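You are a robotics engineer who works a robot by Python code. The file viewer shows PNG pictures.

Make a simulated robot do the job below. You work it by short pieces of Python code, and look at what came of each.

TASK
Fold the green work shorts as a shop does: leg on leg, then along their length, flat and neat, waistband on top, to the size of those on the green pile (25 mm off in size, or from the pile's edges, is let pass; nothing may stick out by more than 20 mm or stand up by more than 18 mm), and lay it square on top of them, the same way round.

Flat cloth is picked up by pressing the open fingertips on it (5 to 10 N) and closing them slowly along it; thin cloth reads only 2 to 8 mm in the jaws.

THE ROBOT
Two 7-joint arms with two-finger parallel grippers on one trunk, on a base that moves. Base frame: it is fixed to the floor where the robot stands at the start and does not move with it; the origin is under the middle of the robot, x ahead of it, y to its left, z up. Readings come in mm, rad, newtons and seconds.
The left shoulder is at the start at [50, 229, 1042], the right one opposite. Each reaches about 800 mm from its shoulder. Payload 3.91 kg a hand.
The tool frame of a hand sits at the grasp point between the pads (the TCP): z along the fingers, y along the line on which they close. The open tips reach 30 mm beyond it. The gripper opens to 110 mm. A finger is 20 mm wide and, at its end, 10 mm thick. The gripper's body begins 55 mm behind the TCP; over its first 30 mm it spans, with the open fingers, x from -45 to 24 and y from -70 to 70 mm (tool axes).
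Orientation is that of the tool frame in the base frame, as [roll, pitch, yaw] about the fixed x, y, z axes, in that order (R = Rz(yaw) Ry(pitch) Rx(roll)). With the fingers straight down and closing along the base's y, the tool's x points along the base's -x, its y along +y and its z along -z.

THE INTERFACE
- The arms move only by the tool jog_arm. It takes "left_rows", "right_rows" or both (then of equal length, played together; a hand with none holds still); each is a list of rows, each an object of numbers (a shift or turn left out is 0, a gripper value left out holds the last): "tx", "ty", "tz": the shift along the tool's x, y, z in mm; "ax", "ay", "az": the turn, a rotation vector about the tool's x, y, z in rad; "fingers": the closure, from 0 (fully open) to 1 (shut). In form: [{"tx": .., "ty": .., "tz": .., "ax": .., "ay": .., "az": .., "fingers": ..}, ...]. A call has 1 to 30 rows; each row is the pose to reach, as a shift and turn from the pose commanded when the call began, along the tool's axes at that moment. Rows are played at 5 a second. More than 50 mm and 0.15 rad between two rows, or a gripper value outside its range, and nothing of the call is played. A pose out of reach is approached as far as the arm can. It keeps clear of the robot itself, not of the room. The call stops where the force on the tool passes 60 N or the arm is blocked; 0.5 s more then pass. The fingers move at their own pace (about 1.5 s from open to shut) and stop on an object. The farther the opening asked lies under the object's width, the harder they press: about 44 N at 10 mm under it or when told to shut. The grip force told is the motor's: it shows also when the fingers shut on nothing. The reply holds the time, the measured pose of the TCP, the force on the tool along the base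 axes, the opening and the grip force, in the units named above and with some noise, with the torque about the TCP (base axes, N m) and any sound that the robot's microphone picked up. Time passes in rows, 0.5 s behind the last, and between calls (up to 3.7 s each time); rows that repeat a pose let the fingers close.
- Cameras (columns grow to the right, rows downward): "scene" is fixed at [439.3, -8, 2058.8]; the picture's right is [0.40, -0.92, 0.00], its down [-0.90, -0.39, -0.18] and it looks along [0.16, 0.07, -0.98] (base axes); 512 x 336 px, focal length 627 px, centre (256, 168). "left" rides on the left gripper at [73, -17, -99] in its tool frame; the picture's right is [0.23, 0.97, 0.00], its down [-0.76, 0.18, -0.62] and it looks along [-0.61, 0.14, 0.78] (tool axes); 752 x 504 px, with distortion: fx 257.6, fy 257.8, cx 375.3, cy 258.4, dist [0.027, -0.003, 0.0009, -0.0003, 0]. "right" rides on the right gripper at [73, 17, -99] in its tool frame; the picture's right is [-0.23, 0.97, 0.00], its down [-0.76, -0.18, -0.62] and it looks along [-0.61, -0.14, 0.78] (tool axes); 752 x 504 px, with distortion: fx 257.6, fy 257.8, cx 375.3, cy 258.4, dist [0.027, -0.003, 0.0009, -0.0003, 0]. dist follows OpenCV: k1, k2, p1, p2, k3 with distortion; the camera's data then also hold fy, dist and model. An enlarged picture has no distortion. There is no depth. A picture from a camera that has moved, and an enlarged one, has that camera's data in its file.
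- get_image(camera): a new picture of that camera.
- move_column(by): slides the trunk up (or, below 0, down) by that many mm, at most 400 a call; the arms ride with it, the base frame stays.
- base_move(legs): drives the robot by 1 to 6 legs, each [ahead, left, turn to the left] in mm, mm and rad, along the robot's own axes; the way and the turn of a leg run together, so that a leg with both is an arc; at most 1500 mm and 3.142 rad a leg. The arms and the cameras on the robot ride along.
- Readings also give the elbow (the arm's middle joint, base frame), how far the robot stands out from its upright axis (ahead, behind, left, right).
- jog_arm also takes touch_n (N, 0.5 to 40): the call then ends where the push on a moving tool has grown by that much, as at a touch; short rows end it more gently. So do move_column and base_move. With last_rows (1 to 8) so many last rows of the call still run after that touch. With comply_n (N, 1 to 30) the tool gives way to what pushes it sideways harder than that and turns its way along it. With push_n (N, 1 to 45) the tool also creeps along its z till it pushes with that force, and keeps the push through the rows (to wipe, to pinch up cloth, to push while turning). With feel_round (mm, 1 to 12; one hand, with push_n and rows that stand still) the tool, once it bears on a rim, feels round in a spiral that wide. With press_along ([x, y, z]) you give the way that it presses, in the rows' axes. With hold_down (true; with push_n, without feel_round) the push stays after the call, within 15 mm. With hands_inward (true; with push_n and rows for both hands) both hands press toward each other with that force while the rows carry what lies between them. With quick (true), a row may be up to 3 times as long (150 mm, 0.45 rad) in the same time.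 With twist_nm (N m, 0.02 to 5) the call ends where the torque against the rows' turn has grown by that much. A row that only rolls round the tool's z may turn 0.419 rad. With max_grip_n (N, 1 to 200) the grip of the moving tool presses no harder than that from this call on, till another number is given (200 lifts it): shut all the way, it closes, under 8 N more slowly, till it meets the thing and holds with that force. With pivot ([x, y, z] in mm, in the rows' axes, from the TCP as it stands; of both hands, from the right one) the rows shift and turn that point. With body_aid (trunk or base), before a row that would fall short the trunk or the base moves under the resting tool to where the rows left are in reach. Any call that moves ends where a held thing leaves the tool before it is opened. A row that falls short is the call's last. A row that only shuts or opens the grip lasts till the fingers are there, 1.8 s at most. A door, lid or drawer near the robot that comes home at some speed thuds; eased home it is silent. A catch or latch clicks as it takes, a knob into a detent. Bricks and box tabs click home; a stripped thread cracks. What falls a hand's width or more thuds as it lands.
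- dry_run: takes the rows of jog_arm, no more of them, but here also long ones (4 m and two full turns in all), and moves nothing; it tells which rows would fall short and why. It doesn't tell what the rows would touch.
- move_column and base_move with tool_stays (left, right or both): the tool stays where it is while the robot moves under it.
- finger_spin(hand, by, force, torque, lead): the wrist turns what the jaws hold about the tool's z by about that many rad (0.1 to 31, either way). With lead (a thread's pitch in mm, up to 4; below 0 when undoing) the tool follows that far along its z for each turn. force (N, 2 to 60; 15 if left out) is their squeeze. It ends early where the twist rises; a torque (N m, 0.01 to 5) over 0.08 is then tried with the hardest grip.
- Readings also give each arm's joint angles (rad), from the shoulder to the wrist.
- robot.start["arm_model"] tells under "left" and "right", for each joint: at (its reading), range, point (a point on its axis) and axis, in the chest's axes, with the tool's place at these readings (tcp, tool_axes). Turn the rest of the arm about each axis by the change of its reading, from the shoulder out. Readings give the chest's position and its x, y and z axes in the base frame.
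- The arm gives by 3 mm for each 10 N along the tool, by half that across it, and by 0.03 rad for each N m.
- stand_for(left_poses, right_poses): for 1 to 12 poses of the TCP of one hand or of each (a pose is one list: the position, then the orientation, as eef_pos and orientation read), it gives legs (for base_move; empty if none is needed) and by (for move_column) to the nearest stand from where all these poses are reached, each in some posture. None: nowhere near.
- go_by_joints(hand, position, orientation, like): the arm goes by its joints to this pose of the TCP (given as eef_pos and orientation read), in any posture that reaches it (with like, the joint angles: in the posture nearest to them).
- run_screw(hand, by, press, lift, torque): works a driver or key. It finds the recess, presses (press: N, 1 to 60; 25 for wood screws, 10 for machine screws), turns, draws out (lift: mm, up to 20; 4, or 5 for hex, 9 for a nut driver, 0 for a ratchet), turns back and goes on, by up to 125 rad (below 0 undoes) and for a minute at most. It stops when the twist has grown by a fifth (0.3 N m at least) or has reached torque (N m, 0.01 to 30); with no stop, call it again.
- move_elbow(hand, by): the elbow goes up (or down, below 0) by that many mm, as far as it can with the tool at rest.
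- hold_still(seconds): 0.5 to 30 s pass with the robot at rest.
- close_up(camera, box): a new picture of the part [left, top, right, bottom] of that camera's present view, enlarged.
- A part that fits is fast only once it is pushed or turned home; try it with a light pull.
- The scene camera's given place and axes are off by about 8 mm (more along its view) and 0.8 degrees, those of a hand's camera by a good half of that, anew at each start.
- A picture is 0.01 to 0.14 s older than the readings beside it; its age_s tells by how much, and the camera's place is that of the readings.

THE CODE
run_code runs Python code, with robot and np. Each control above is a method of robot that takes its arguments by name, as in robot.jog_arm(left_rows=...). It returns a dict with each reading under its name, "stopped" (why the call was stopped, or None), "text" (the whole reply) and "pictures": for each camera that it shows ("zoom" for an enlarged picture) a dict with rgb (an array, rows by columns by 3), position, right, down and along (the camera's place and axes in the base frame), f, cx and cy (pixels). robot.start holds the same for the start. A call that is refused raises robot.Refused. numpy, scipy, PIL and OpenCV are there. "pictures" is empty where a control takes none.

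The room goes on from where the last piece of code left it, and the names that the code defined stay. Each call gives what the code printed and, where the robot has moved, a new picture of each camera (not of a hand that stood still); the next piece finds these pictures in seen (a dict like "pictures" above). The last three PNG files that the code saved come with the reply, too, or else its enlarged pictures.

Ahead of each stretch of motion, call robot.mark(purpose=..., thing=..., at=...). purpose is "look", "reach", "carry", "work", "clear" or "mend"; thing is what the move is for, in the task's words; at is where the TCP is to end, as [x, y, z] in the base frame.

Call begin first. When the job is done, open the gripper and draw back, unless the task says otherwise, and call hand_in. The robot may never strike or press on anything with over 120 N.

Request:
begin()

```text
The code runs in /workdir/runs/start0.
clock: 0.0
left_eef_pos: [451.3, 293.4, 1081.2]
left_orientation: [-3.137, 0.007, -3.135]
left_force: [0.0, 0.0, 0.0]
left_torque: [0.0, 0.0, 0.0]
left_gripper_width: 110.0
left_gripper_force: 0.0
left_joint angles: [2.47, 0.826, -2.135, 1.543, -1.007, 1.731, -2.539]
left_elbow: [197.1, 445.0, 1209.9]
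right_eef_pos: [333.9, -115.3, 1082.1]
right_orientation: [-3.14, 0.005, 3.137]
right_force: [0.0, 0.0, 0.0]
right_torque: [0.0, 0.0, 0.0]
right_gripper_width: 110.0
right_gripper_force: 0.1
right_joint angles: [2.327, 0.635, -1.658, 1.923, -0.88, 1.702, -1.829]
right_elbow: [242.1, -397.1, 1220.0]
trunk travel left (down, up): [-262.0, 241.0]
robot x, y, heading: [4.7, -0.6, 0.0]
stands out: [500.0, 300.0, 520.0, 460.0]
chest position: [-0.0, -0.1, 1042.4]
chest axes: [[1.0, 0.0, 0.0], [0.0, 1.0, 0.0], [0.0, 0.0, 1.0]]
at 0 s; pictures: scene, right, left
```

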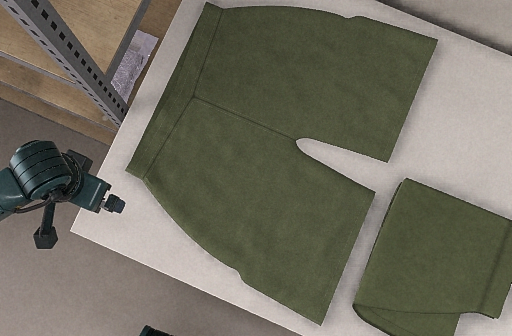

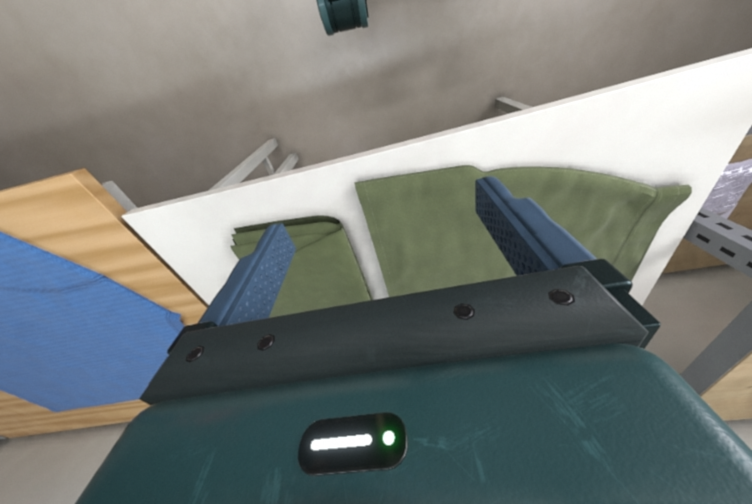

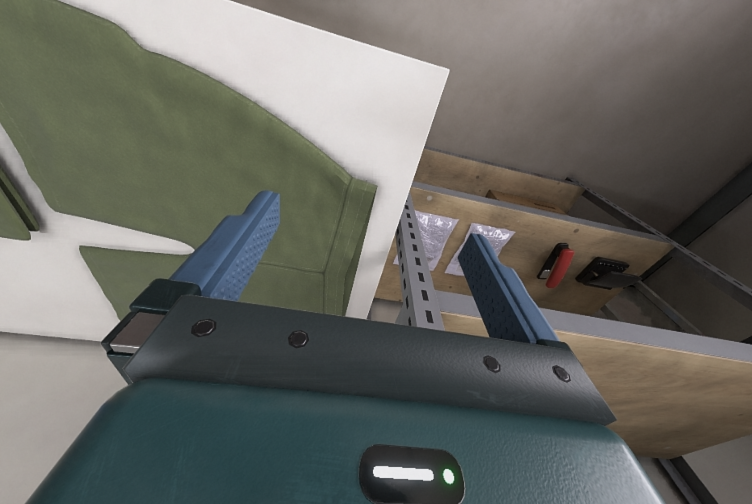

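```python
import numpy as np, cv2, json
from PIL import Image
s=robot.start
for k,v in s.items():
    if k not in('pictures','text'): print(k,v)
for c,p in s['pictures'].items():
    print(c,{k:(v if k!='rgb' else v.shape) for k,v in p.items()})
im=s['pictures']['scene']['rgb']
Image.fromarray(im).resize((1536,1008),Image.LANCZOS).save('scene3.png')
```

```text
stopped None
clock 0.0
left_eef_pos [451.3, 293.4, 1081.2]
left_orientation [-3.137, 0.007, -3.135]
left_force [0.0, 0.0, 0.0]
left_torque [0.0, 0.0, 0.0]
left_gripper_width 110.0
left_gripper_force 0.0
left_joint angles [2.47, 0.826, -2.135, 1.543, -1.007, 1.731, -2.539]
left_elbow [197.1, 445.0, 1209.9]
right_eef_pos [333.9, -115.3, 1082.1]
right_orientation [-3.14, 0.005, 3.137]
right_force [0.0, 0.0, 0.0]
right_torque [0.0, 0.0, 0.0]
right_gripper_width 110.0
right_gripper_force 0.1
right_joint angles [2.327, 0.635, -1.658, 1.923, -0.88, 1.702, -1.829]
right_elbow [242.1, -397.1, 1220.0]
trunk travel left (down, up) [-262.0, 241.0]
robot x, y, heading [4.7, -0.6, 0.0]
stands out [500.0, 300.0, 520.0, 460.0]
chest position [-0.0, -0.1, 1042.4]
chest axes [[1.0, 0.0, 0.0], [0.0, 1.0, 0.0], [0.0, 0.0, 1.0]]
arm_model {'left': {'at': [2.46982, 0.82502, -2.13436, 1.54339, -1.00758, 1.73067, -2.53928], 'range': [[-1.15192, 2.96706], [-0.40143, 2.56563], [-2.56563, 2.56563], [0.03491, 2.51327], [-2.86234, 2.86234], [-2.00713, 2.00713], [-3.00197, 3.00197]], 'point': [[50.0, 164.6, 0.0], [50.0, 229.0, 0.0], [89.3, 297.3, 49.4], [197.0, 445.2, 167.7], [283.3, 407.1, 194.4], [449.8, 294.2, 228.7], [450.2, 294.0, 173.7]], 'axis': [[0.0, -1.0, 0.0], [-0.7827, 0.0, 0.6224], [-0.4223, -0.7345, -0.5311], [0.4175, 0.3625, -0.8333], [-0.8159, 0.5533, -0.1681], [0.5612, 0.8277, 0.0004], [-0.0077, 0.0048, 1.0]], 'slides': [False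, False, False, False, False, False, False], 'tcp': [451.2, 293.3, 38.7], 'tool_axes': [[-0.9999, -0.0065, -0.0077], [-0.0064, 1.0, -0.0048], [0.0077, -0.0048, -1.0]]}, 'right': {'at': [2.32617, 0.63495, -1.65789, 1.92353, -0.87947, 1.70117, -1.82893], 'range': [[-1.15192, 2.96706], [-0.40143, 2.56563], [-2.56563, 2.56563], [0.03491, 2.51327], [-2.86234, 2.86234], [-2.00713, 2.00713], [-3.00197, 3.00197]], 'point': [[50.0, -164.6, 0.0], [50.0, -229.0, 0.0], [104.5, -284.2, 51.3], [241.5, -396.8, 178.0], [280.6, -310.5, 203.2], [333.0, -115.1, 229.7], [333.3, -115.2, 174.7]], 'axis': [[0.0, -1.0, 0.0], [0.6856, 0.0, -0.728], [0.5861, -0.5931, 0.552], [-0.6454, 0.07, 0.7606], [0.2572, 0.9576, 0.13], [-0.9656, 0.26, -0.0051], [0.005, -0.0013, -1.0]], 'slides': [False, False, False, False, False, False, False], 'tcp': [334.0, -115.4, 39.7], 'tool_axes': [[-1.0, 0.005, -0.005], [0.005, 1.0, -0.0013], [0.005, -0.0013, -1.0]]}}
scene {'position': array([ 439.3,   -8. , 2058.8]), 'right': array([ 0.3984, -0.9172,  0.    ]), 'down': array([-0.9026, -0.392 , -0.178 ]), 'along': array([ 0.1633,  0.0709, -0.984 ]), 'f': 627.0, 'cx': 256.0, 'cy': 168.0, 'age_s': 0.079, 'rgb': (336, 512, 3)}
right {'position': array([ 260.2,  -97.2, 1180.4]), 'right': array([0.2318, 0.9727, 0.0012]), 'down': array([ 0.7568, -0.1811,  0.628 ]), 'along': array([ 0.6111, -0.1447, -0.7782]), 'f': 257.6, 'cx': 375.3, 'cy': 258.4, 'fy': 257.8, 'dist': array([ 0.027 , -0.003 ,  0.0009, -0.0003,  0.    ]), 'model': 'radial', 'age_s': 0.026, 'rgb': (504, 752, 3)}
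left {'position': array([ 377.7,  275.9, 1179. ]), 'right': array([-0.2337,  0.9723, -0.0054]), 'down': array([0.7548, 0.1849, 0.6294]), 'along': array([ 0.6129,  0.1429, -0.7772]), 'f': 257.6, 'cx': 375.3, 'cy': 258.4, 'fy': 257.8, 'dist': array([ 0.027 , -0.003 ,  0.0009, -0.0003,  0.    ]), 'model': 'radial', 'age_s': 0.022, 'rgb': (504, 752, 3)}
at 0 s; pictures: scene3.png
```

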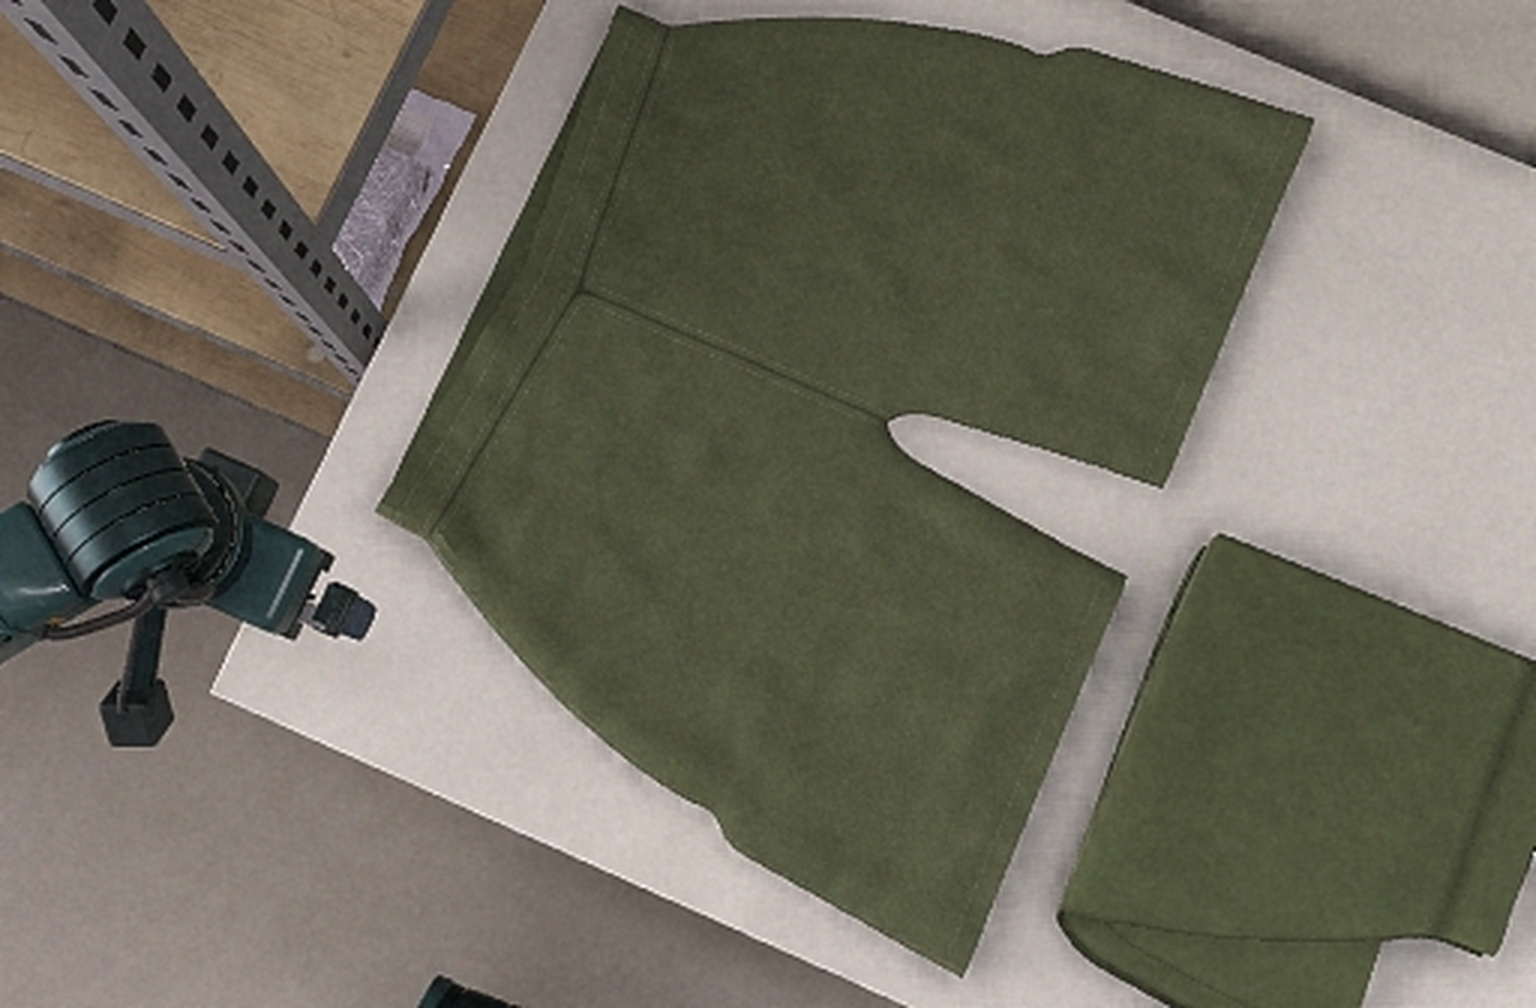

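```python
a=robot.close_up(camera='scene',box=[340,160,512,336])
b=robot.close_up(camera='right',box=[200,170,400,320])
c=robot.close_up(camera='left',box=[0,120,200,320])
for n,x in zip('abc',(a,b,c)):
    p=x['pictures']['zoom']; print({k:(v if k!='rgb' else v.shape) for k,v in p.items()})
    Image.fromarray(p['rgb']).save(n+'.png')
```

```text
{'position': array([ 439.3,   -8. , 2058.8]), 'right': array([ 0.3984, -0.9172,  0.    ]), 'down': array([-0.9026, -0.392 , -0.178 ]), 'along': array([ 0.1633,  0.0709, -0.984 ]), 'f': 1197.0, 'cx': 23.3, 'cy': 15.3, 'age_s': 0.079, 'rgb': (336, 512, 3)}
{'position': array([ 260.2,  -97.2, 1180.4]), 'right': array([0.2318, 0.9727, 0.0012]), 'down': array([ 0.7568, -0.1811,  0.628 ]), 'along': array([ 0.6111, -0.1447, -0.7782]), 'f': 867.2, 'cx': 625.7, 'cy': 296.6, 'age_s': 0.026, 'rgb': (503, 752, 3)}
{'position': array([ 377.7,  275.9, 1179. ]), 'right': array([-0.2337,  0.9723, -0.0054]), 'down': array([0.7548, 0.1849, 0.6294]), 'along': array([ 0.6129,  0.1429, -0.7772]), 'f': 659.4, 'cx': 973.4, 'cy': 348.3, 'age_s': 0.022, 'rgb': (503, 752, 3)}
at 0 s; pictures: a.png, b.png, c.png
```

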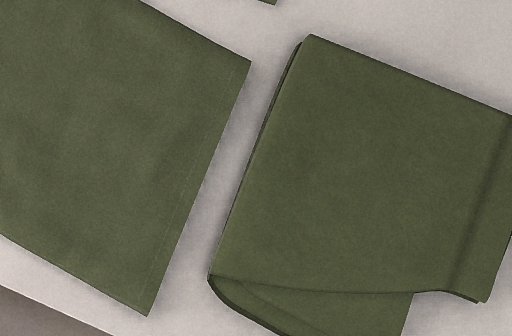

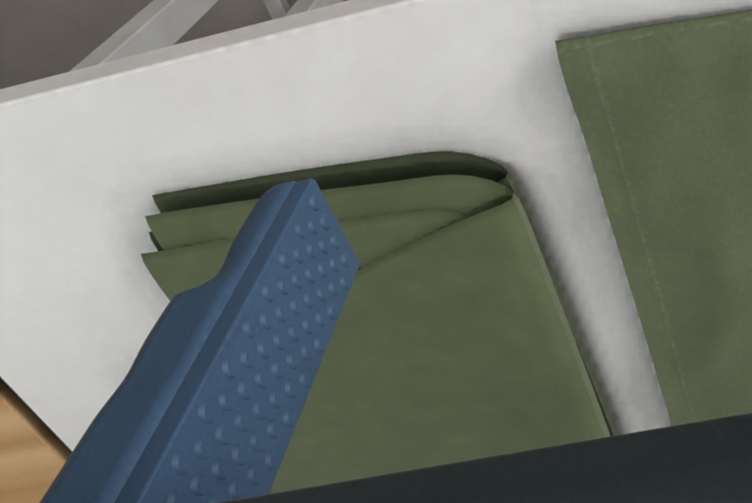

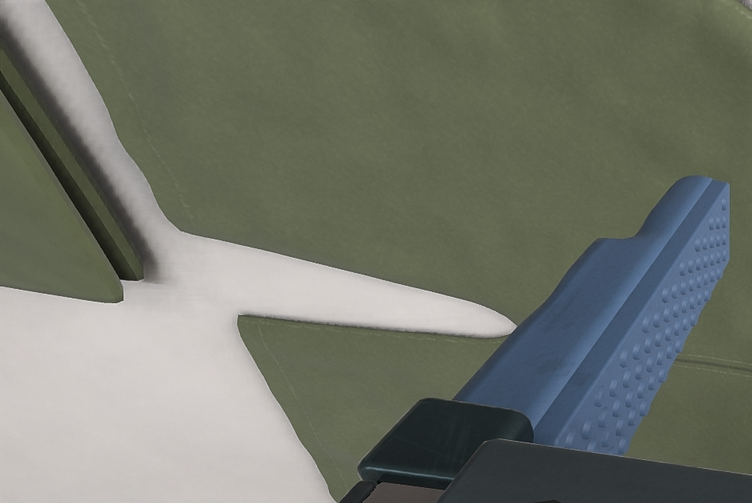

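```python
def ray(p,u,v):
    if 'dist' in p and p.get('dist') is not None:
        K=np.array([[p['f'],0,p['cx']],[0,p.get('fy',p['f']),p['cy']],[0,0,1.]])
        x,y=cv2.undistortPoints(np.array([[[u,v]]],float),K,np.array(p['dist'],float))[0,0]
    else:
        x=(u-p['cx'])/p['f']; y=(v-p['cy'])/p['f']
    d=np.array(p['along'])+x*np.array(p['right'])+y*np.array(p['down'])
    return np.array(p['position'],float),d/np.linalg.norm(d)
def onz(p,u,v,z):
    o,d=ray(p,u,v); return o+d*(z-o[2])/d[2]
def tri(*obs):
    A=np.zeros((3,3));b=np.zeros(3);R=[]
    for p,u,v in obs:
        o,d=ray(p,u,v);M=np.eye(3)-np.outer(d,d);A+=M;b+=M@o;R.append((o,M))
    X=np.linalg.solve(A,b)
    return X.round(1),[round(float(np.linalg.norm(M@(X-o))),1) for o,M in R]
def proj(p,X):
    X=np.asarray(X,float)-np.array(p['position'])
    z=X@np.array(p['along']);x=X@np.array(p['right'])/z;y=X@np.array(p['down'])/z
    if 'dist' in p and p.get('dist') is not None:
        k1,k2,p1,p2,k3=p['dist'];r2=x*x+y*y;f=1+k1*r2+k2*r2*r2+k3*r2**3
        x,y=x*f+2*p1*x*y+p2*(r2+2*x*x),y*f+p1*(r2+2*y*y)+2*p2*x*y
        bad=(r2>6)|(z<=0)
        x=np.where(bad,1e3,x)
    return np.stack([p['cx']+p['f']*x,p['cy']+p.get('fy',p['f'])*y],-1)
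def topview(p,z,x0=250,x1=1050,y0=-650,y1=450,sc=1.3,grid=50):
    H=int((x1-x0)*sc);W=int((y1-y0)*sc)
    xs=x1-np.arange(H)/sc;ys=y1-np.arange(W)/sc
    X=np.stack(np.broadcast_arrays(xs[:,None],ys[None,:],np.full((1,1),float(z))),-1)
    uv=proj(p,X).astype(np.float32)
    im=cv2.remap(np.ascontiguousarray(p['rgb']),uv[...,0],uv[...,1],cv2.INTER_CUBIC)
    if grid:
        ov=im.copy()
        for x in range(int(np.ceil(x0/grid)*grid),x1+1,grid):
            r=int(round((x1-x)*sc));cv2.line(ov,(0,r),(W,r),(255,255,0),1)
        for y in range(int(np.ceil(y0/grid)*grid),y1+1,grid):
            c=int(round((y1-y)*sc));cv2.line(ov,(c,0),(c,H),(255,255,0),1)
        im=cv2.addWeighted(im,.8,ov,.2,0)
        for x in range(int(np.ceil(x0/grid)*grid),x1+1,grid):
            cv2.putText(im,str(x),(2,int((x1-x)*sc)-2),0,.4,(255,0,0),1)
        for y in range(int(np.ceil(y0/grid)*grid),y1+1,grid):
            cv2.putText(im,str(y),(int((y1-y)*sc)+2,12),0,.4,(255,0,0),1)
    return im
P0=robot.start['pictures'];S,L,Rr=P0['scene'],P0['left'],P0['right']
print('table corner',tri((S,70.3,230.5),(L,448,69)))
print('waist near',tri((S,125,170),(L,377,185),(Rr,691,186)))
print('waist near LR',tri((L,377,185),(Rr,691,186)))
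print('hem near',tri((S,320.7,325),(Rr,356,182)))
print('hem far inner',tri((S,387,162.5),(L,79,246.5)))
print('notch',tri((S,239,272),(L,143,48),(Rr,481,170)))
```

```text
table corner (array([382.3, 346.5, 879.4]), [5.2, 5.2])
waist near (array([533. , 319.9, 806.1]), [6.2, 6.2, 4.6])
waist near LR (array([526.5, 313.6, 813.2]), [2.8, 2.8])
hem near (array([ 412.2, -161.7,  784.8]), [2.7, 2.7])
hem far inner (array([ 760.8, -157.1,  814.6]), [0.9, 0.9])
notch (array([439.8,  25.7, 798.3]), [5.4, 5.3, 6.6])
at 0 s; pictures: none, as the robot has not moved
```

```python
for n,p in (('tS',S),('tL',L),('tR',Rr)):
    Image.fromarray(topview(p,800)).save(n+'.png')
```

```text
at 0 s; pictures: tS.png, tL.png, tR.png
```

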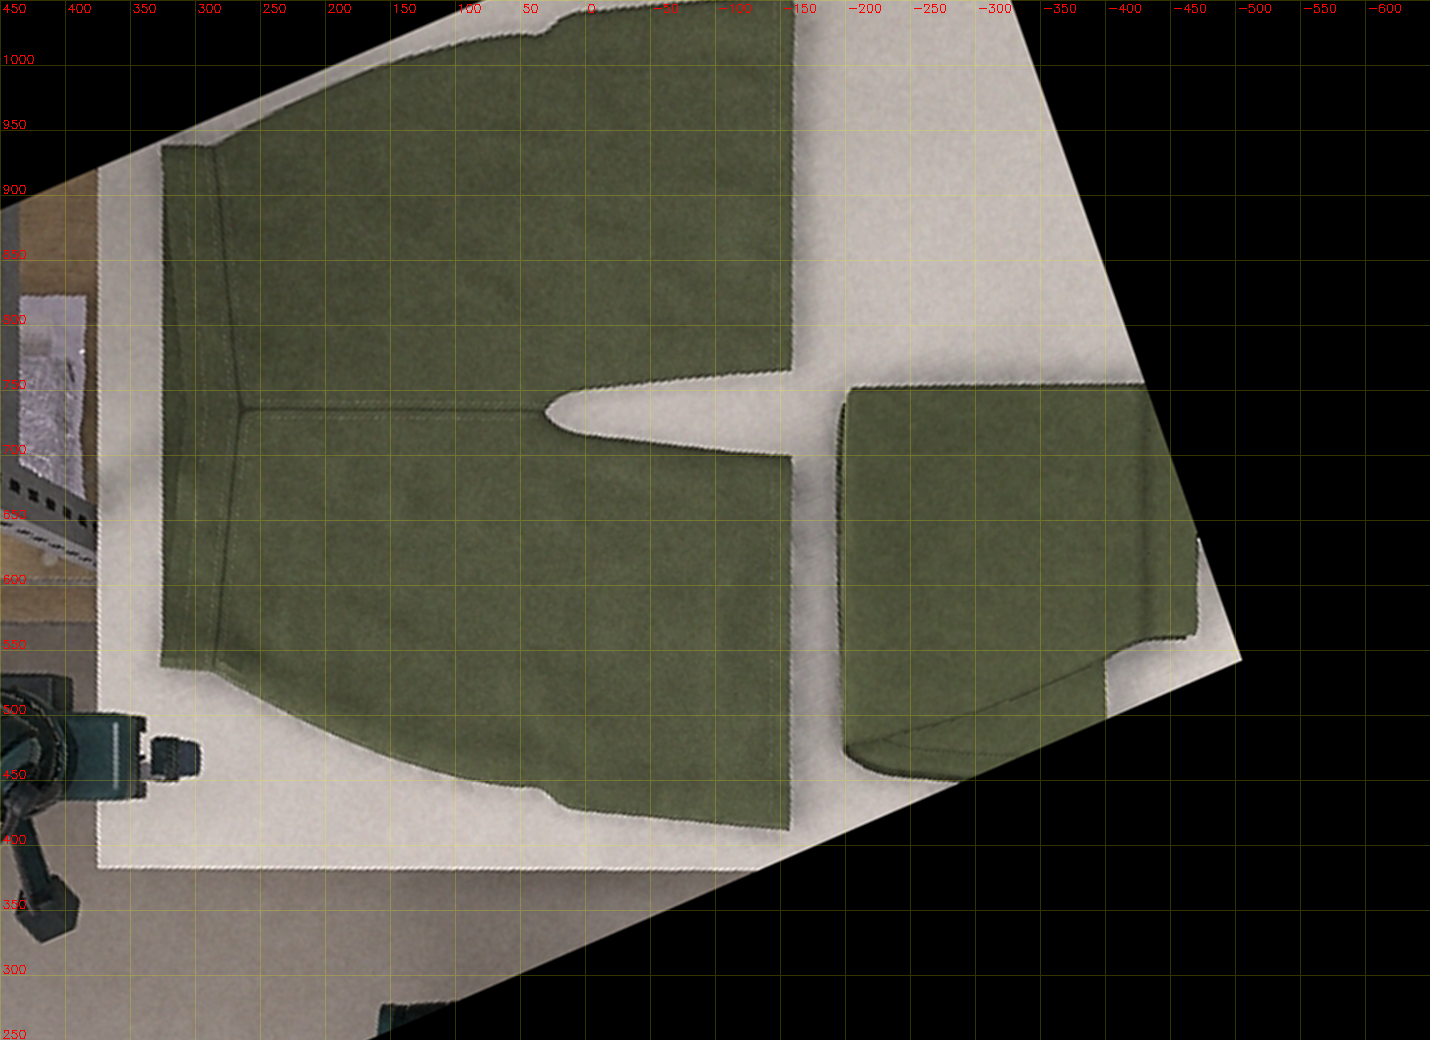

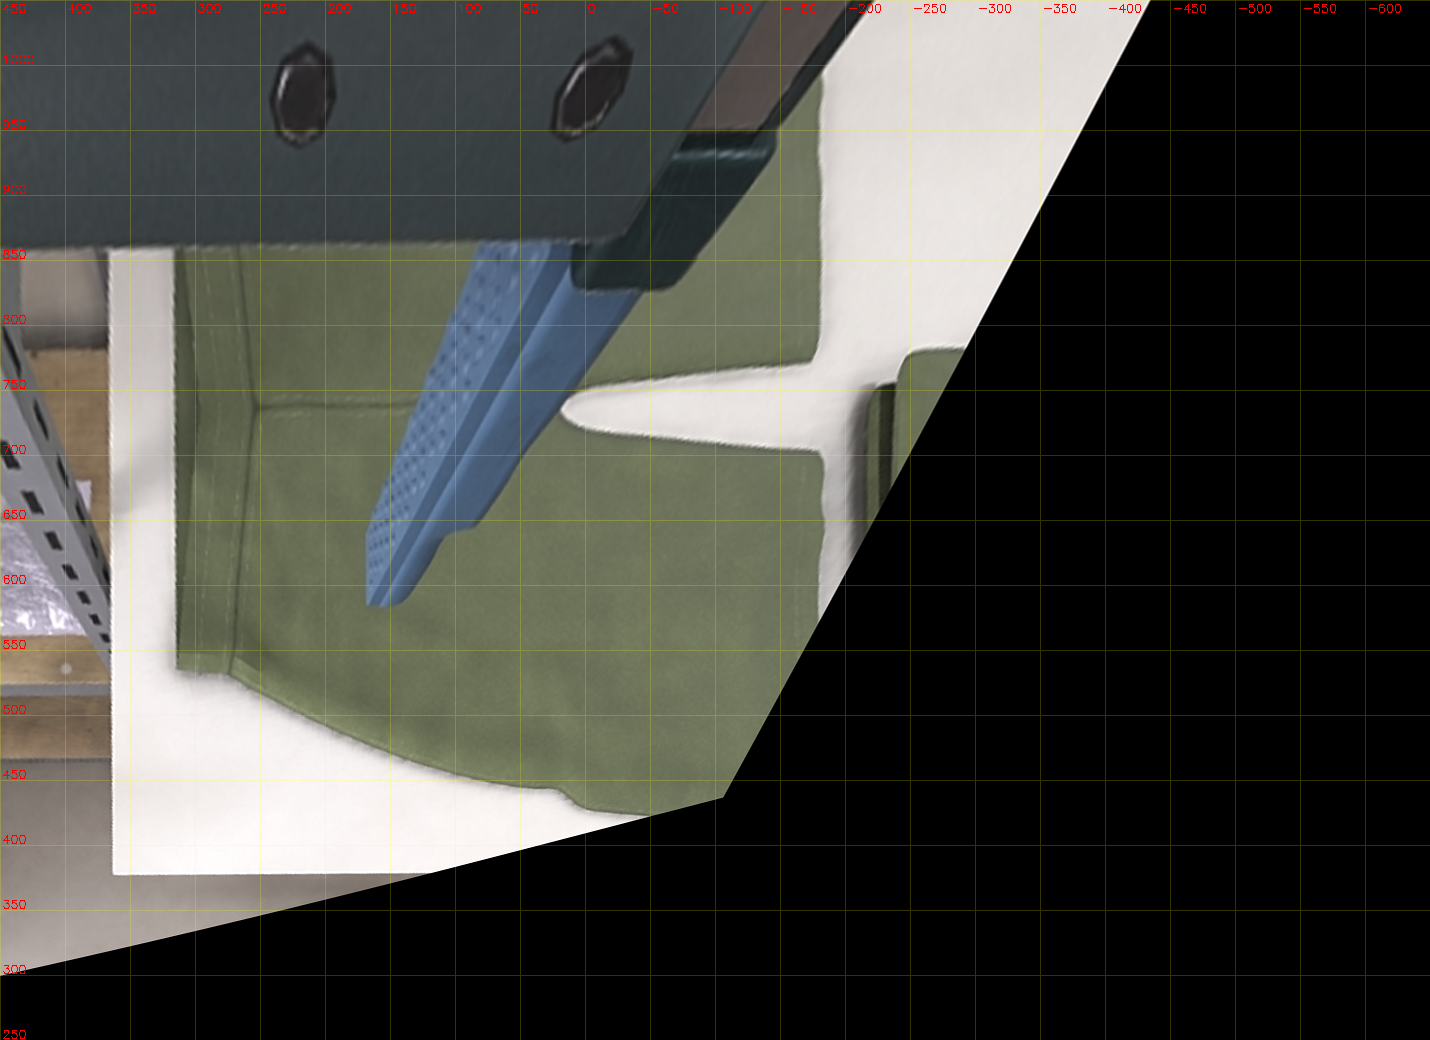

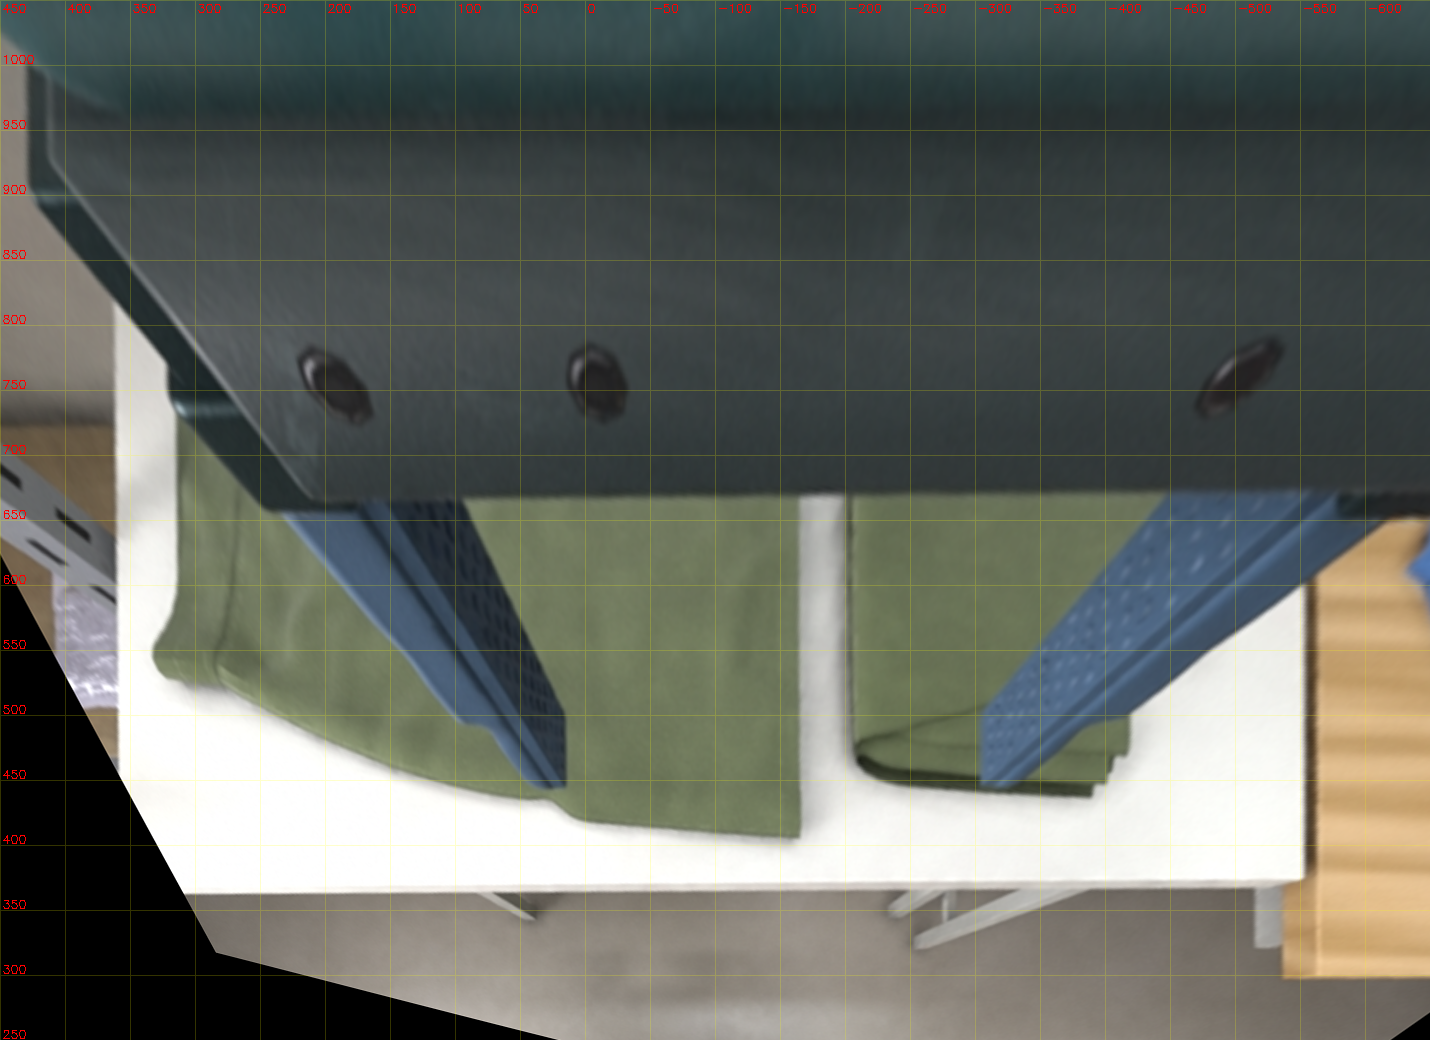

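```python
from scipy.spatial.transform import Rotation as Rot
def ori(tilt=0,yaw=0,flip=False,side=0):
    # fingers down, closing along base y; yaw about z; then tilt (deg) leans the fingers toward +x, side toward +y
    R0=np.diag([-1.,1,-1])
    R=Rot.from_euler('z',yaw+(180 if flip else 0),degrees=True).as_matrix()@R0
    return Rot.from_euler('x',side,degrees=True).as_matrix()@Rot.from_euler('y',-tilt,degrees=True).as_matrix()@R
def rpy(R): return [float(v) for v in Rot.from_matrix(R).as_euler('xyz')]
for t in (0,15,30,45,60):
  for fl in (False,True):
    try:
        r=robot.stand_for(left_poses=[[920,300,830]+rpy(ori(t,0,fl))],right_poses=[[1035,-140,830]+rpy(ori(t,0,fl))])
        print(t,fl,r['text'])
    except Exception as e: print(t,fl,'ERR',e)
for uv in ((275,143),(296,157),(497,100),(343,30)): print(onz(Rr,*uv,0).round())
a=robot.close_up(camera='right',box=[180,0,560,200]);Image.fromarray(a['pictures']['zoom']['rgb']).save('a.png')
```

```text
0 False legs: None
by: None
0 True legs: None
by: None
15 False legs: None
by: None
15 True legs: None
by: None
30 False legs: None
by: None
30 True legs: None
by: None
45 False legs: None
by: None
45 True legs: None
by: None
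60 False legs: None
by: None
60 True legs: None
by: None
[ 467. -588.    0.]
[ 542. -525.    0.]
[525. 329.   0.]
[ 192. -192.    0.]
at 0 s; pictures: scene, a.png
```

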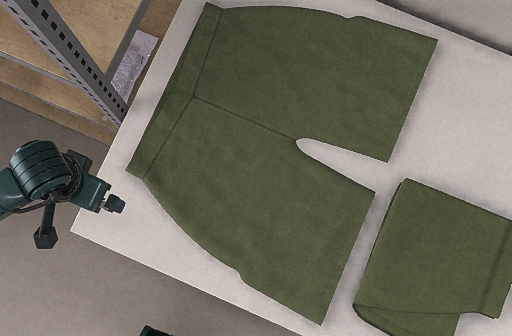

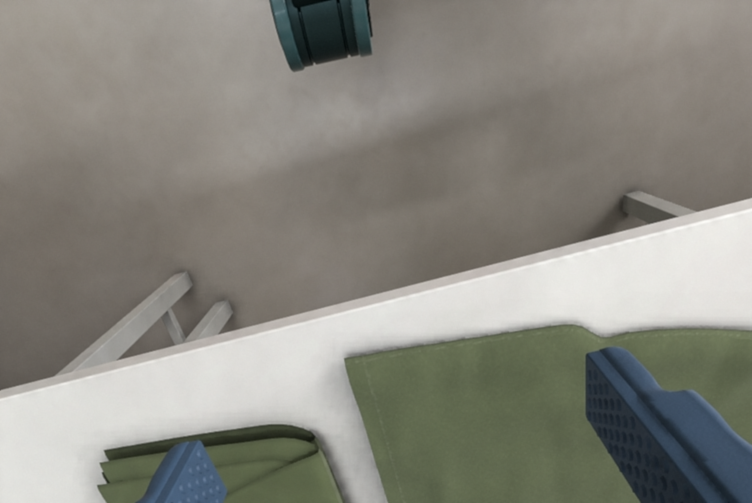

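```python
import time
t0=time.time()
for t in (0,30,50):
  for x in (650,750,800,850,900,950,1000):
    try:
        r=robot.stand_for(right_poses=[[x,-140,830]+rpy(ori(t,0,False))])
        print(t,x,r['text'].replace('\n',' '))
    except Exception as e: print(t,x,'ERR',e)
print(time.time()-t0)
```

```text
0 650 legs: [[150.0, 0.0, 0.0]] by: 0.0
0 750 legs: [[225.0, 0.0, 0.0]] by: 0.0
0 800 legs: [[150.0, 0.0, 0.0], [0.0, 0.0, 0.524]] by: 0.0
0 850 legs: [[150.0, 0.0, 0.0], [0.0, 0.0, 1.047]] by: 0.0
0 900 legs: [[150.0, -75.0, 0.0], [0.0, 0.0, 1.047]] by: 0.0
0 950 legs: [[150.0, -75.0, 0.0], [0.0, 0.0, 1.047]] by: 0.0
0 1000 legs: None by: None
30 650 legs: [[75.0, 0.0, 0.0]] by: 0.0
30 750 legs: [[150.0, 0.0, 0.0]] by: 0.0
30 800 legs: [[225.0, 0.0, 0.0]] by: 0.0
30 850 legs: [[225.0, 75.0, 0.0]] by: 0.0
30 900 legs: [[150.0, 0.0, 0.0], [0.0, 0.0, 0.524]] by: 0.0
30 950 legs: [[150.0, 0.0, 0.0], [0.0, 0.0, 1.047]] by: 0.0
30 1000 legs: [[150.0, -75.0, 0.0], [0.0, 0.0, 1.047]] by: 0.0
50 650 legs: [] by: 0.0
50 750 legs: [[75.0, 75.0, 0.0]] by: 0.0
50 800 legs: [[150.0, 0.0, 0.0]] by: 0.0
50 850 legs: [[225.0, 0.0, 0.0]] by: 0.0
50 900 legs: [[225.0, 75.0, 0.0]] by: 0.0
50 950 legs: [[150.0, 0.0, 0.0], [0.0, 0.0, 0.524]] by: -100.0
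50 1000 legs: [[150.0, -75.0, 0.0], [0.0, 0.0, 1.047]] by: 0.0
3.01119065284729
at 0 s; pictures: scene
```

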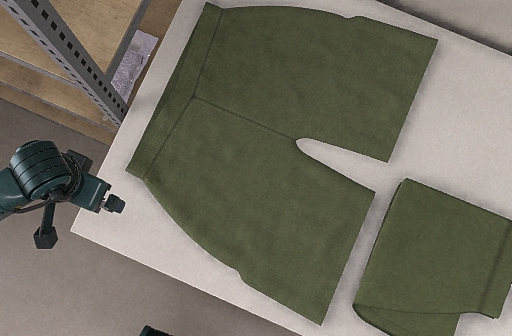

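```python
def az(p,u,v):
    o,d=ray(p,u,v); return o[:2],d[:2]/np.linalg.norm(d[:2])
def inter(a,b):
    t=np.linalg.solve(np.array([a[1],-b[1]]).T,b[0]-a[0]); return (a[0]+t[0]*a[1]).round()
print('post',inter(az(S,70,60),az(L,423,295)),inter(az(S,70,60),az(Rr,730,240)),inter(az(L,423,295),az(Rr,730,240)))
for z in (400,600,800,1000,1200):
    print(z,'shelf edge S',onz(S,105,78,z).round(),onz(S,145,5,z).round(),onz(S,0,52,z).round(),'L',onz(L,445,315,z).round(),onz(L,750,362,z).round())
a=robot.close_up(camera='left',box=[270,160,420,330]);Image.fromarray(a['pictures']['zoom']['rgb']).save('a.png')
a=robot.close_up(camera='right',box=[610,160,752,290]);Image.fromarray(a['pictures']['zoom']['rgb']).save('b.png')
a=robot.close_up(camera='scene',box=[130,50,240,130]);Image.fromarray(a['pictures']['zoom']['rgb']).resize((1024,672),Image.LANCZOS).save('c.png')
```

```text
post [645. 414.] [652. 428.] [640. 411.]
400 shelf edge S [780. 594. 400.] [1018.  585.  400.] [732. 895. 400.] L [1247.  817.  400.] [1204. 2527.  400.]
600 shelf edge S [739. 522. 600.] [949. 513. 600.] [696. 786. 600.] L [1023.  678.  600.] [ 992. 1949.  600.]
800 shelf edge S [698. 449. 800.] [879. 442. 800.] [661. 677. 800.] L [800. 539. 800.] [ 780. 1371.  800.]
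1000 shelf edge S [ 657.  376. 1000.] [ 809.  370. 1000.] [ 626.  569. 1000.] L [ 577.  400. 1000.] [ 568.  793. 1000.]
1200 shelf edge S [ 616.  304. 1200.] [ 739.  299. 1200.] [ 591.  460. 1200.] L [ 354.  261. 1200.] [ 355.  215. 1200.]
at 0 s; pictures: a.png, b.png, c.png
```

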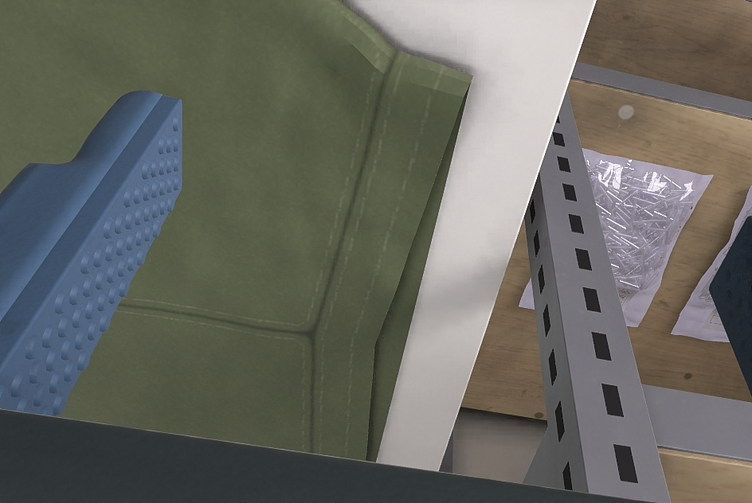

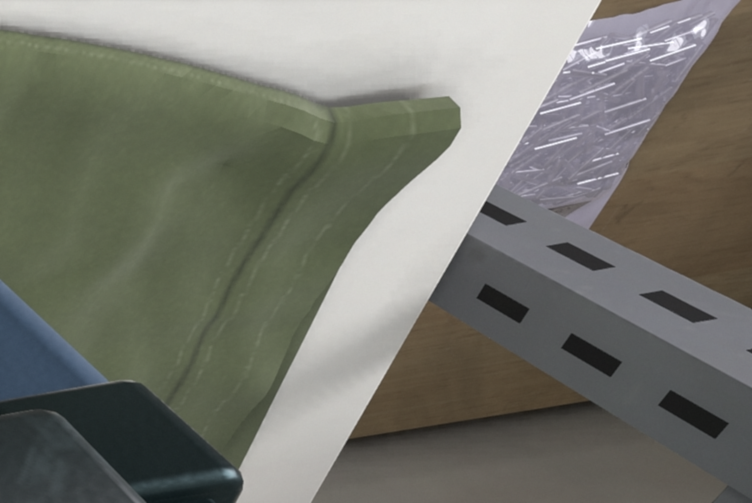

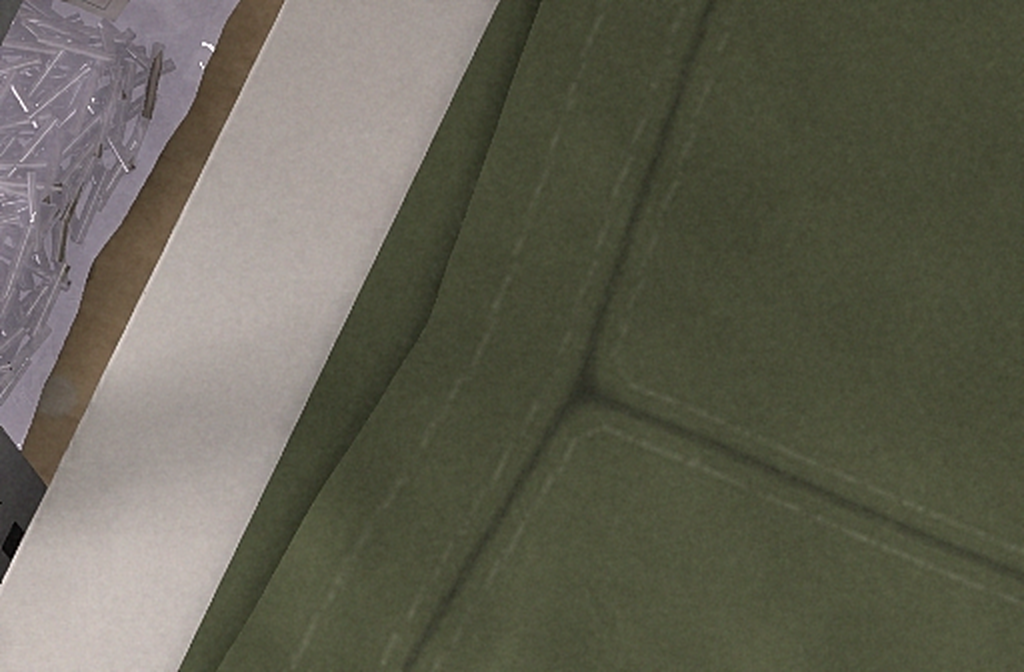

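```python
from scipy.spatial.transform import Slerp
state=dict(robot.start)
def upd(r):
    global state
    for k,v in r.items():
        if k not in('pictures','text'): state[k]=v
    return r
def pose(h): return np.array(state[h+'_eef_pos'],float),Rot.from_euler('xyz',state[h+'_orientation']).as_matrix()
def mkrows(h,poses,ref=None):
    p0,R0=ref if ref is not None else pose(h);rows=[]
    for p,R,f in poses:
        t=R0.T@(np.array(p,float)-p0);a=Rot.from_matrix(R0.T@R).as_rotvec()
        d=dict(tx=t[0],ty=t[1],tz=t[2],ax=a[0],ay=a[1],az=a[2])
        if f is not None:d['fingers']=f
        rows.append({k:round(float(v),4) for k,v in d.items()})
    return rows
def ease(n):
    s=np.arange(1,n+1)/n; return .5*s+.5*(3*s*s-2*s**3)
def line(p0,R0,p1,R1,n,f0=None,f1=None,s=None):
    sl=Slerp([0,1],Rot.from_matrix([R0,R1]));s=ease(n) if s is None else s
    return [(np.array(p0)+(np.array(p1)-np.array(p0))*t,sl(min(t,1)).as_matrix(),None if f1 is None else (f1 if f0 is None else f0+(f1-f0)*t)) for t in s]
def show(r):
    print('stopped:',r.get('stopped'))
    for h in('left','right'):
        print(h,r.get(h+'_eef_pos'),r.get(h+'_orientation'),'F',r.get(h+'_force'),'w',r.get(h+'_gripper_width'),r.get(h+'_gripper_force'),'elbow',r.get(h+'_elbow'),'q',r.get(h+'_joint angles'))
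    print('base',r.get('robot x, y, heading'),'chest',r.get('chest position'),'t',r.get('clock'))
def dry(**k):
    a={h+'_rows':mkrows(h,v) for h,v in k.items()}
    return robot.dry_run(**a)['text']
g=lambda x,y,z,t=0,yaw=-90:(np.array([x,y,z]),ori(t,yaw),None)
print(dry(right=[g(430,-140,830)]+[g(x,-140,1010) for x in (300,260,230,200,170,140)]))
print(dry(left=[g(548,298,830,0,90)]+[g(x,298,920,0,90) for x in (330,300,270,240,200,160)]))
print(dry(right=[g(430,-140,830)]+[g(x,-140,840) for x in (520,560,580,600,620,640,660)]))
print(dry(right=[g(430,-140,830)]+[g(x,-140,840,-25) for x in (460,480,500,520,540,560,580)]))
```

```text
right hand would fall short: row 5, 6, 7 (row 5: the arm would meet the robot's body; short by 13.0 mm and 0.0 rad; the last pose is in reach with the trunk moved by -250.0 mm; with body_aid the robot looks for a place from which the rows are in reach)
left hand would fall short: row 5, 6, 7 (row 5: joint 4 at its end (1 is at the shoulder); short by 16.0 mm and 0.0 rad; the last pose is in reach with the trunk moved by -200.0 mm; with body_aid the robot looks for a place from which the rows are in reach)
right hand would fall short: row 8 (row 8: the arm is stretched; short by 5.0 mm and 0.0 rad; no clear posture reaches the last pose from here; it does with the base 100.0 mm ahead and 0.0 to the left; it does with the tool turned by [0.0, -0.262, 0.0] rad about the base axes; with body_aid the robot looks for a place from which the rows are in reach)
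right hand would fall short: row 8 (row 8: the arm is stretched; short by 7.0 mm and 0.0 rad; no clear posture reaches the last pose from here; it does with the base 100.0 mm ahead and 0.0 to the left; it does with the tool turned by [0.332, -0.367, -0.157] rad about the base axes; with body_aid the robot looks for a place from which the rows are in reach)
at 0 s; pictures: scene
```

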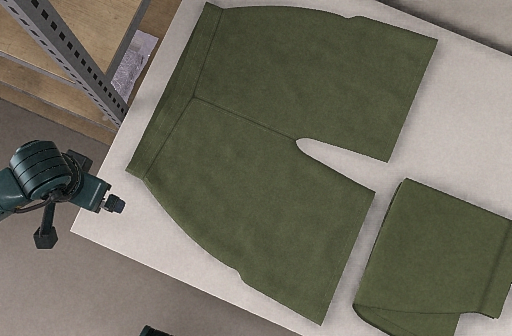

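```python
def jog(left=None,right=None,**kw):
    a={}
    if left is not None:a['left_rows']=mkrows('left',left)
    if right is not None:a['right_rows']=mkrows('right',right)
    r=upd(robot.jog_arm(**a,**kw));show(r);return r
fo=lambda w:1-w/110.
robot.mark(purpose='reach',thing='green work shorts (near leg: waist and hem corners)',at=[548,297,885])
Lp=line(*pose('left'),[548,297,885],ori(0,90),14,0,fo(52))
Rp=line(*pose('right'),[428,-142,885],ori(0,-90),14,0,fo(52))
print(dry(left=Lp,right=Rp))
r=jog(Lp,Rp)
```

```text
every row is in reach
stopped: None
left [547.9, 296.6, 884.3] [3.14, 0.002, -1.569] F [-0.2, 0.3, 0.0] w 51.7 0.0 elbow [279.0, 419.0, 1132.1] q [1.986, 0.71, -2.166, 1.335, -1.187, 1.356, -1.08]
right [428.0, -142.6, 884.7] [-3.141, -0.002, 1.567] F [0.1, 0.0, 0.2] w 51.7 0.1 elbow [282.9, -386.9, 1173.0] q [2.121, 0.588, -2.15, 1.894, -1.197, 1.213, -0.466]
base [4.7, -0.6, 0.0] chest [-0.0, -0.1, 1042.5] t 3.5
at 3 s; pictures: scene, right, left
```

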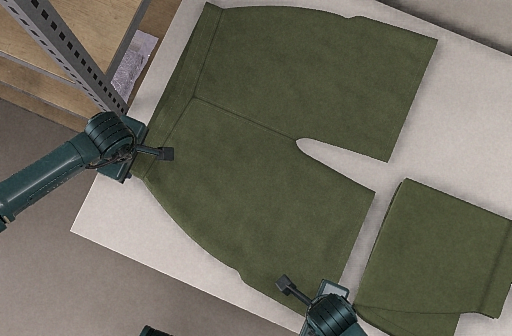

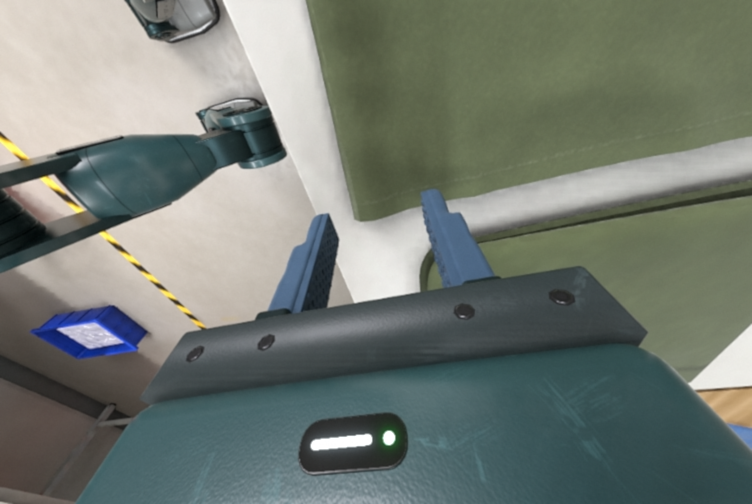

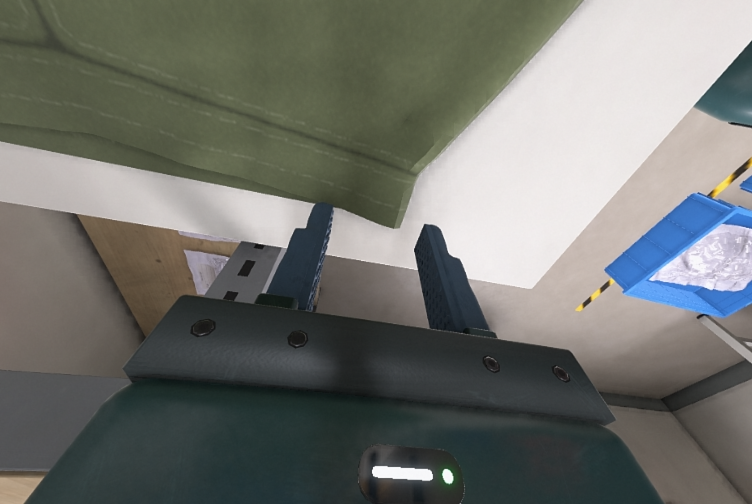

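```python
P1=dict(seen);L1,R1,S1=P1['left'],P1['right'],P1['scene']
print('table corner',tri((L,448,69),(L1,531,288.5)))
print('waist corner',tri((L,377,185),(L1,400,228)),tri((L,377,185),(L1,400,228),(Rr,691,188)))
print('band/side',tri((L,352,177),(L1,417,174)))
print('band/centre',tri((L,326,273),(L1,60,48)))
print('hem corner',tri((Rr,356,182),(R1,355.5,220)))
Image.fromarray(topview(L1,800,350,800,150,400,2.2,25)).save('a.png')
Image.fromarray(topview(R1,800,350,800,-400,-30,2.2,25)).save('b.png')
for uv in ((285,150),(262,100),(215,20),(130,0),(140,330),(40,330)): print(uv,onz(R1,*uv,100).round(),onz(R1,*uv,400).round())
for uv in ((610,272),(700,195),(750,310)): print(uv,onz(L1,*uv,100).round())
```

```text
table corner (array([378.4, 361.8, 805.1]), [1.4, 1.4])
waist corner (array([525.4, 312.9, 825.7]), [1.6, 1.6]) (array([525.7, 313.9, 818.4]), [2.2, 4.2, 3.4])
band/side (array([524.8, 275.9, 818.5]), [1.3, 1.3])
band/centre (array([715.5, 259.9, 818.7]), [2.1, 2.1])
hem corner (array([ 405.4, -162.8,  805.5]), [2.2, 2.2])
(285, 150) [ 101. -243.  100.] [ 218. -184.  400.]
(262, 100) [  98. -101.  100.] [216. -90. 400.]
(215, 20) [ 71.  77. 100.] [198.  28. 400.]
(130, 0) [-104.  151.  100.] [ 82.  76. 400.]
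(140, 330) [-1079.  -939.   100.] [-562. -643.  400.]
(40, 330) [-1573.  -810.   100.] [-888. -559.  400.]
(610, 272) [-639.  745.  100.]
(700, 195) [-656.  363.  100.]
(750, 310) [-1484.   802.   100.]
at 3 s; pictures: a.png, b.png
```

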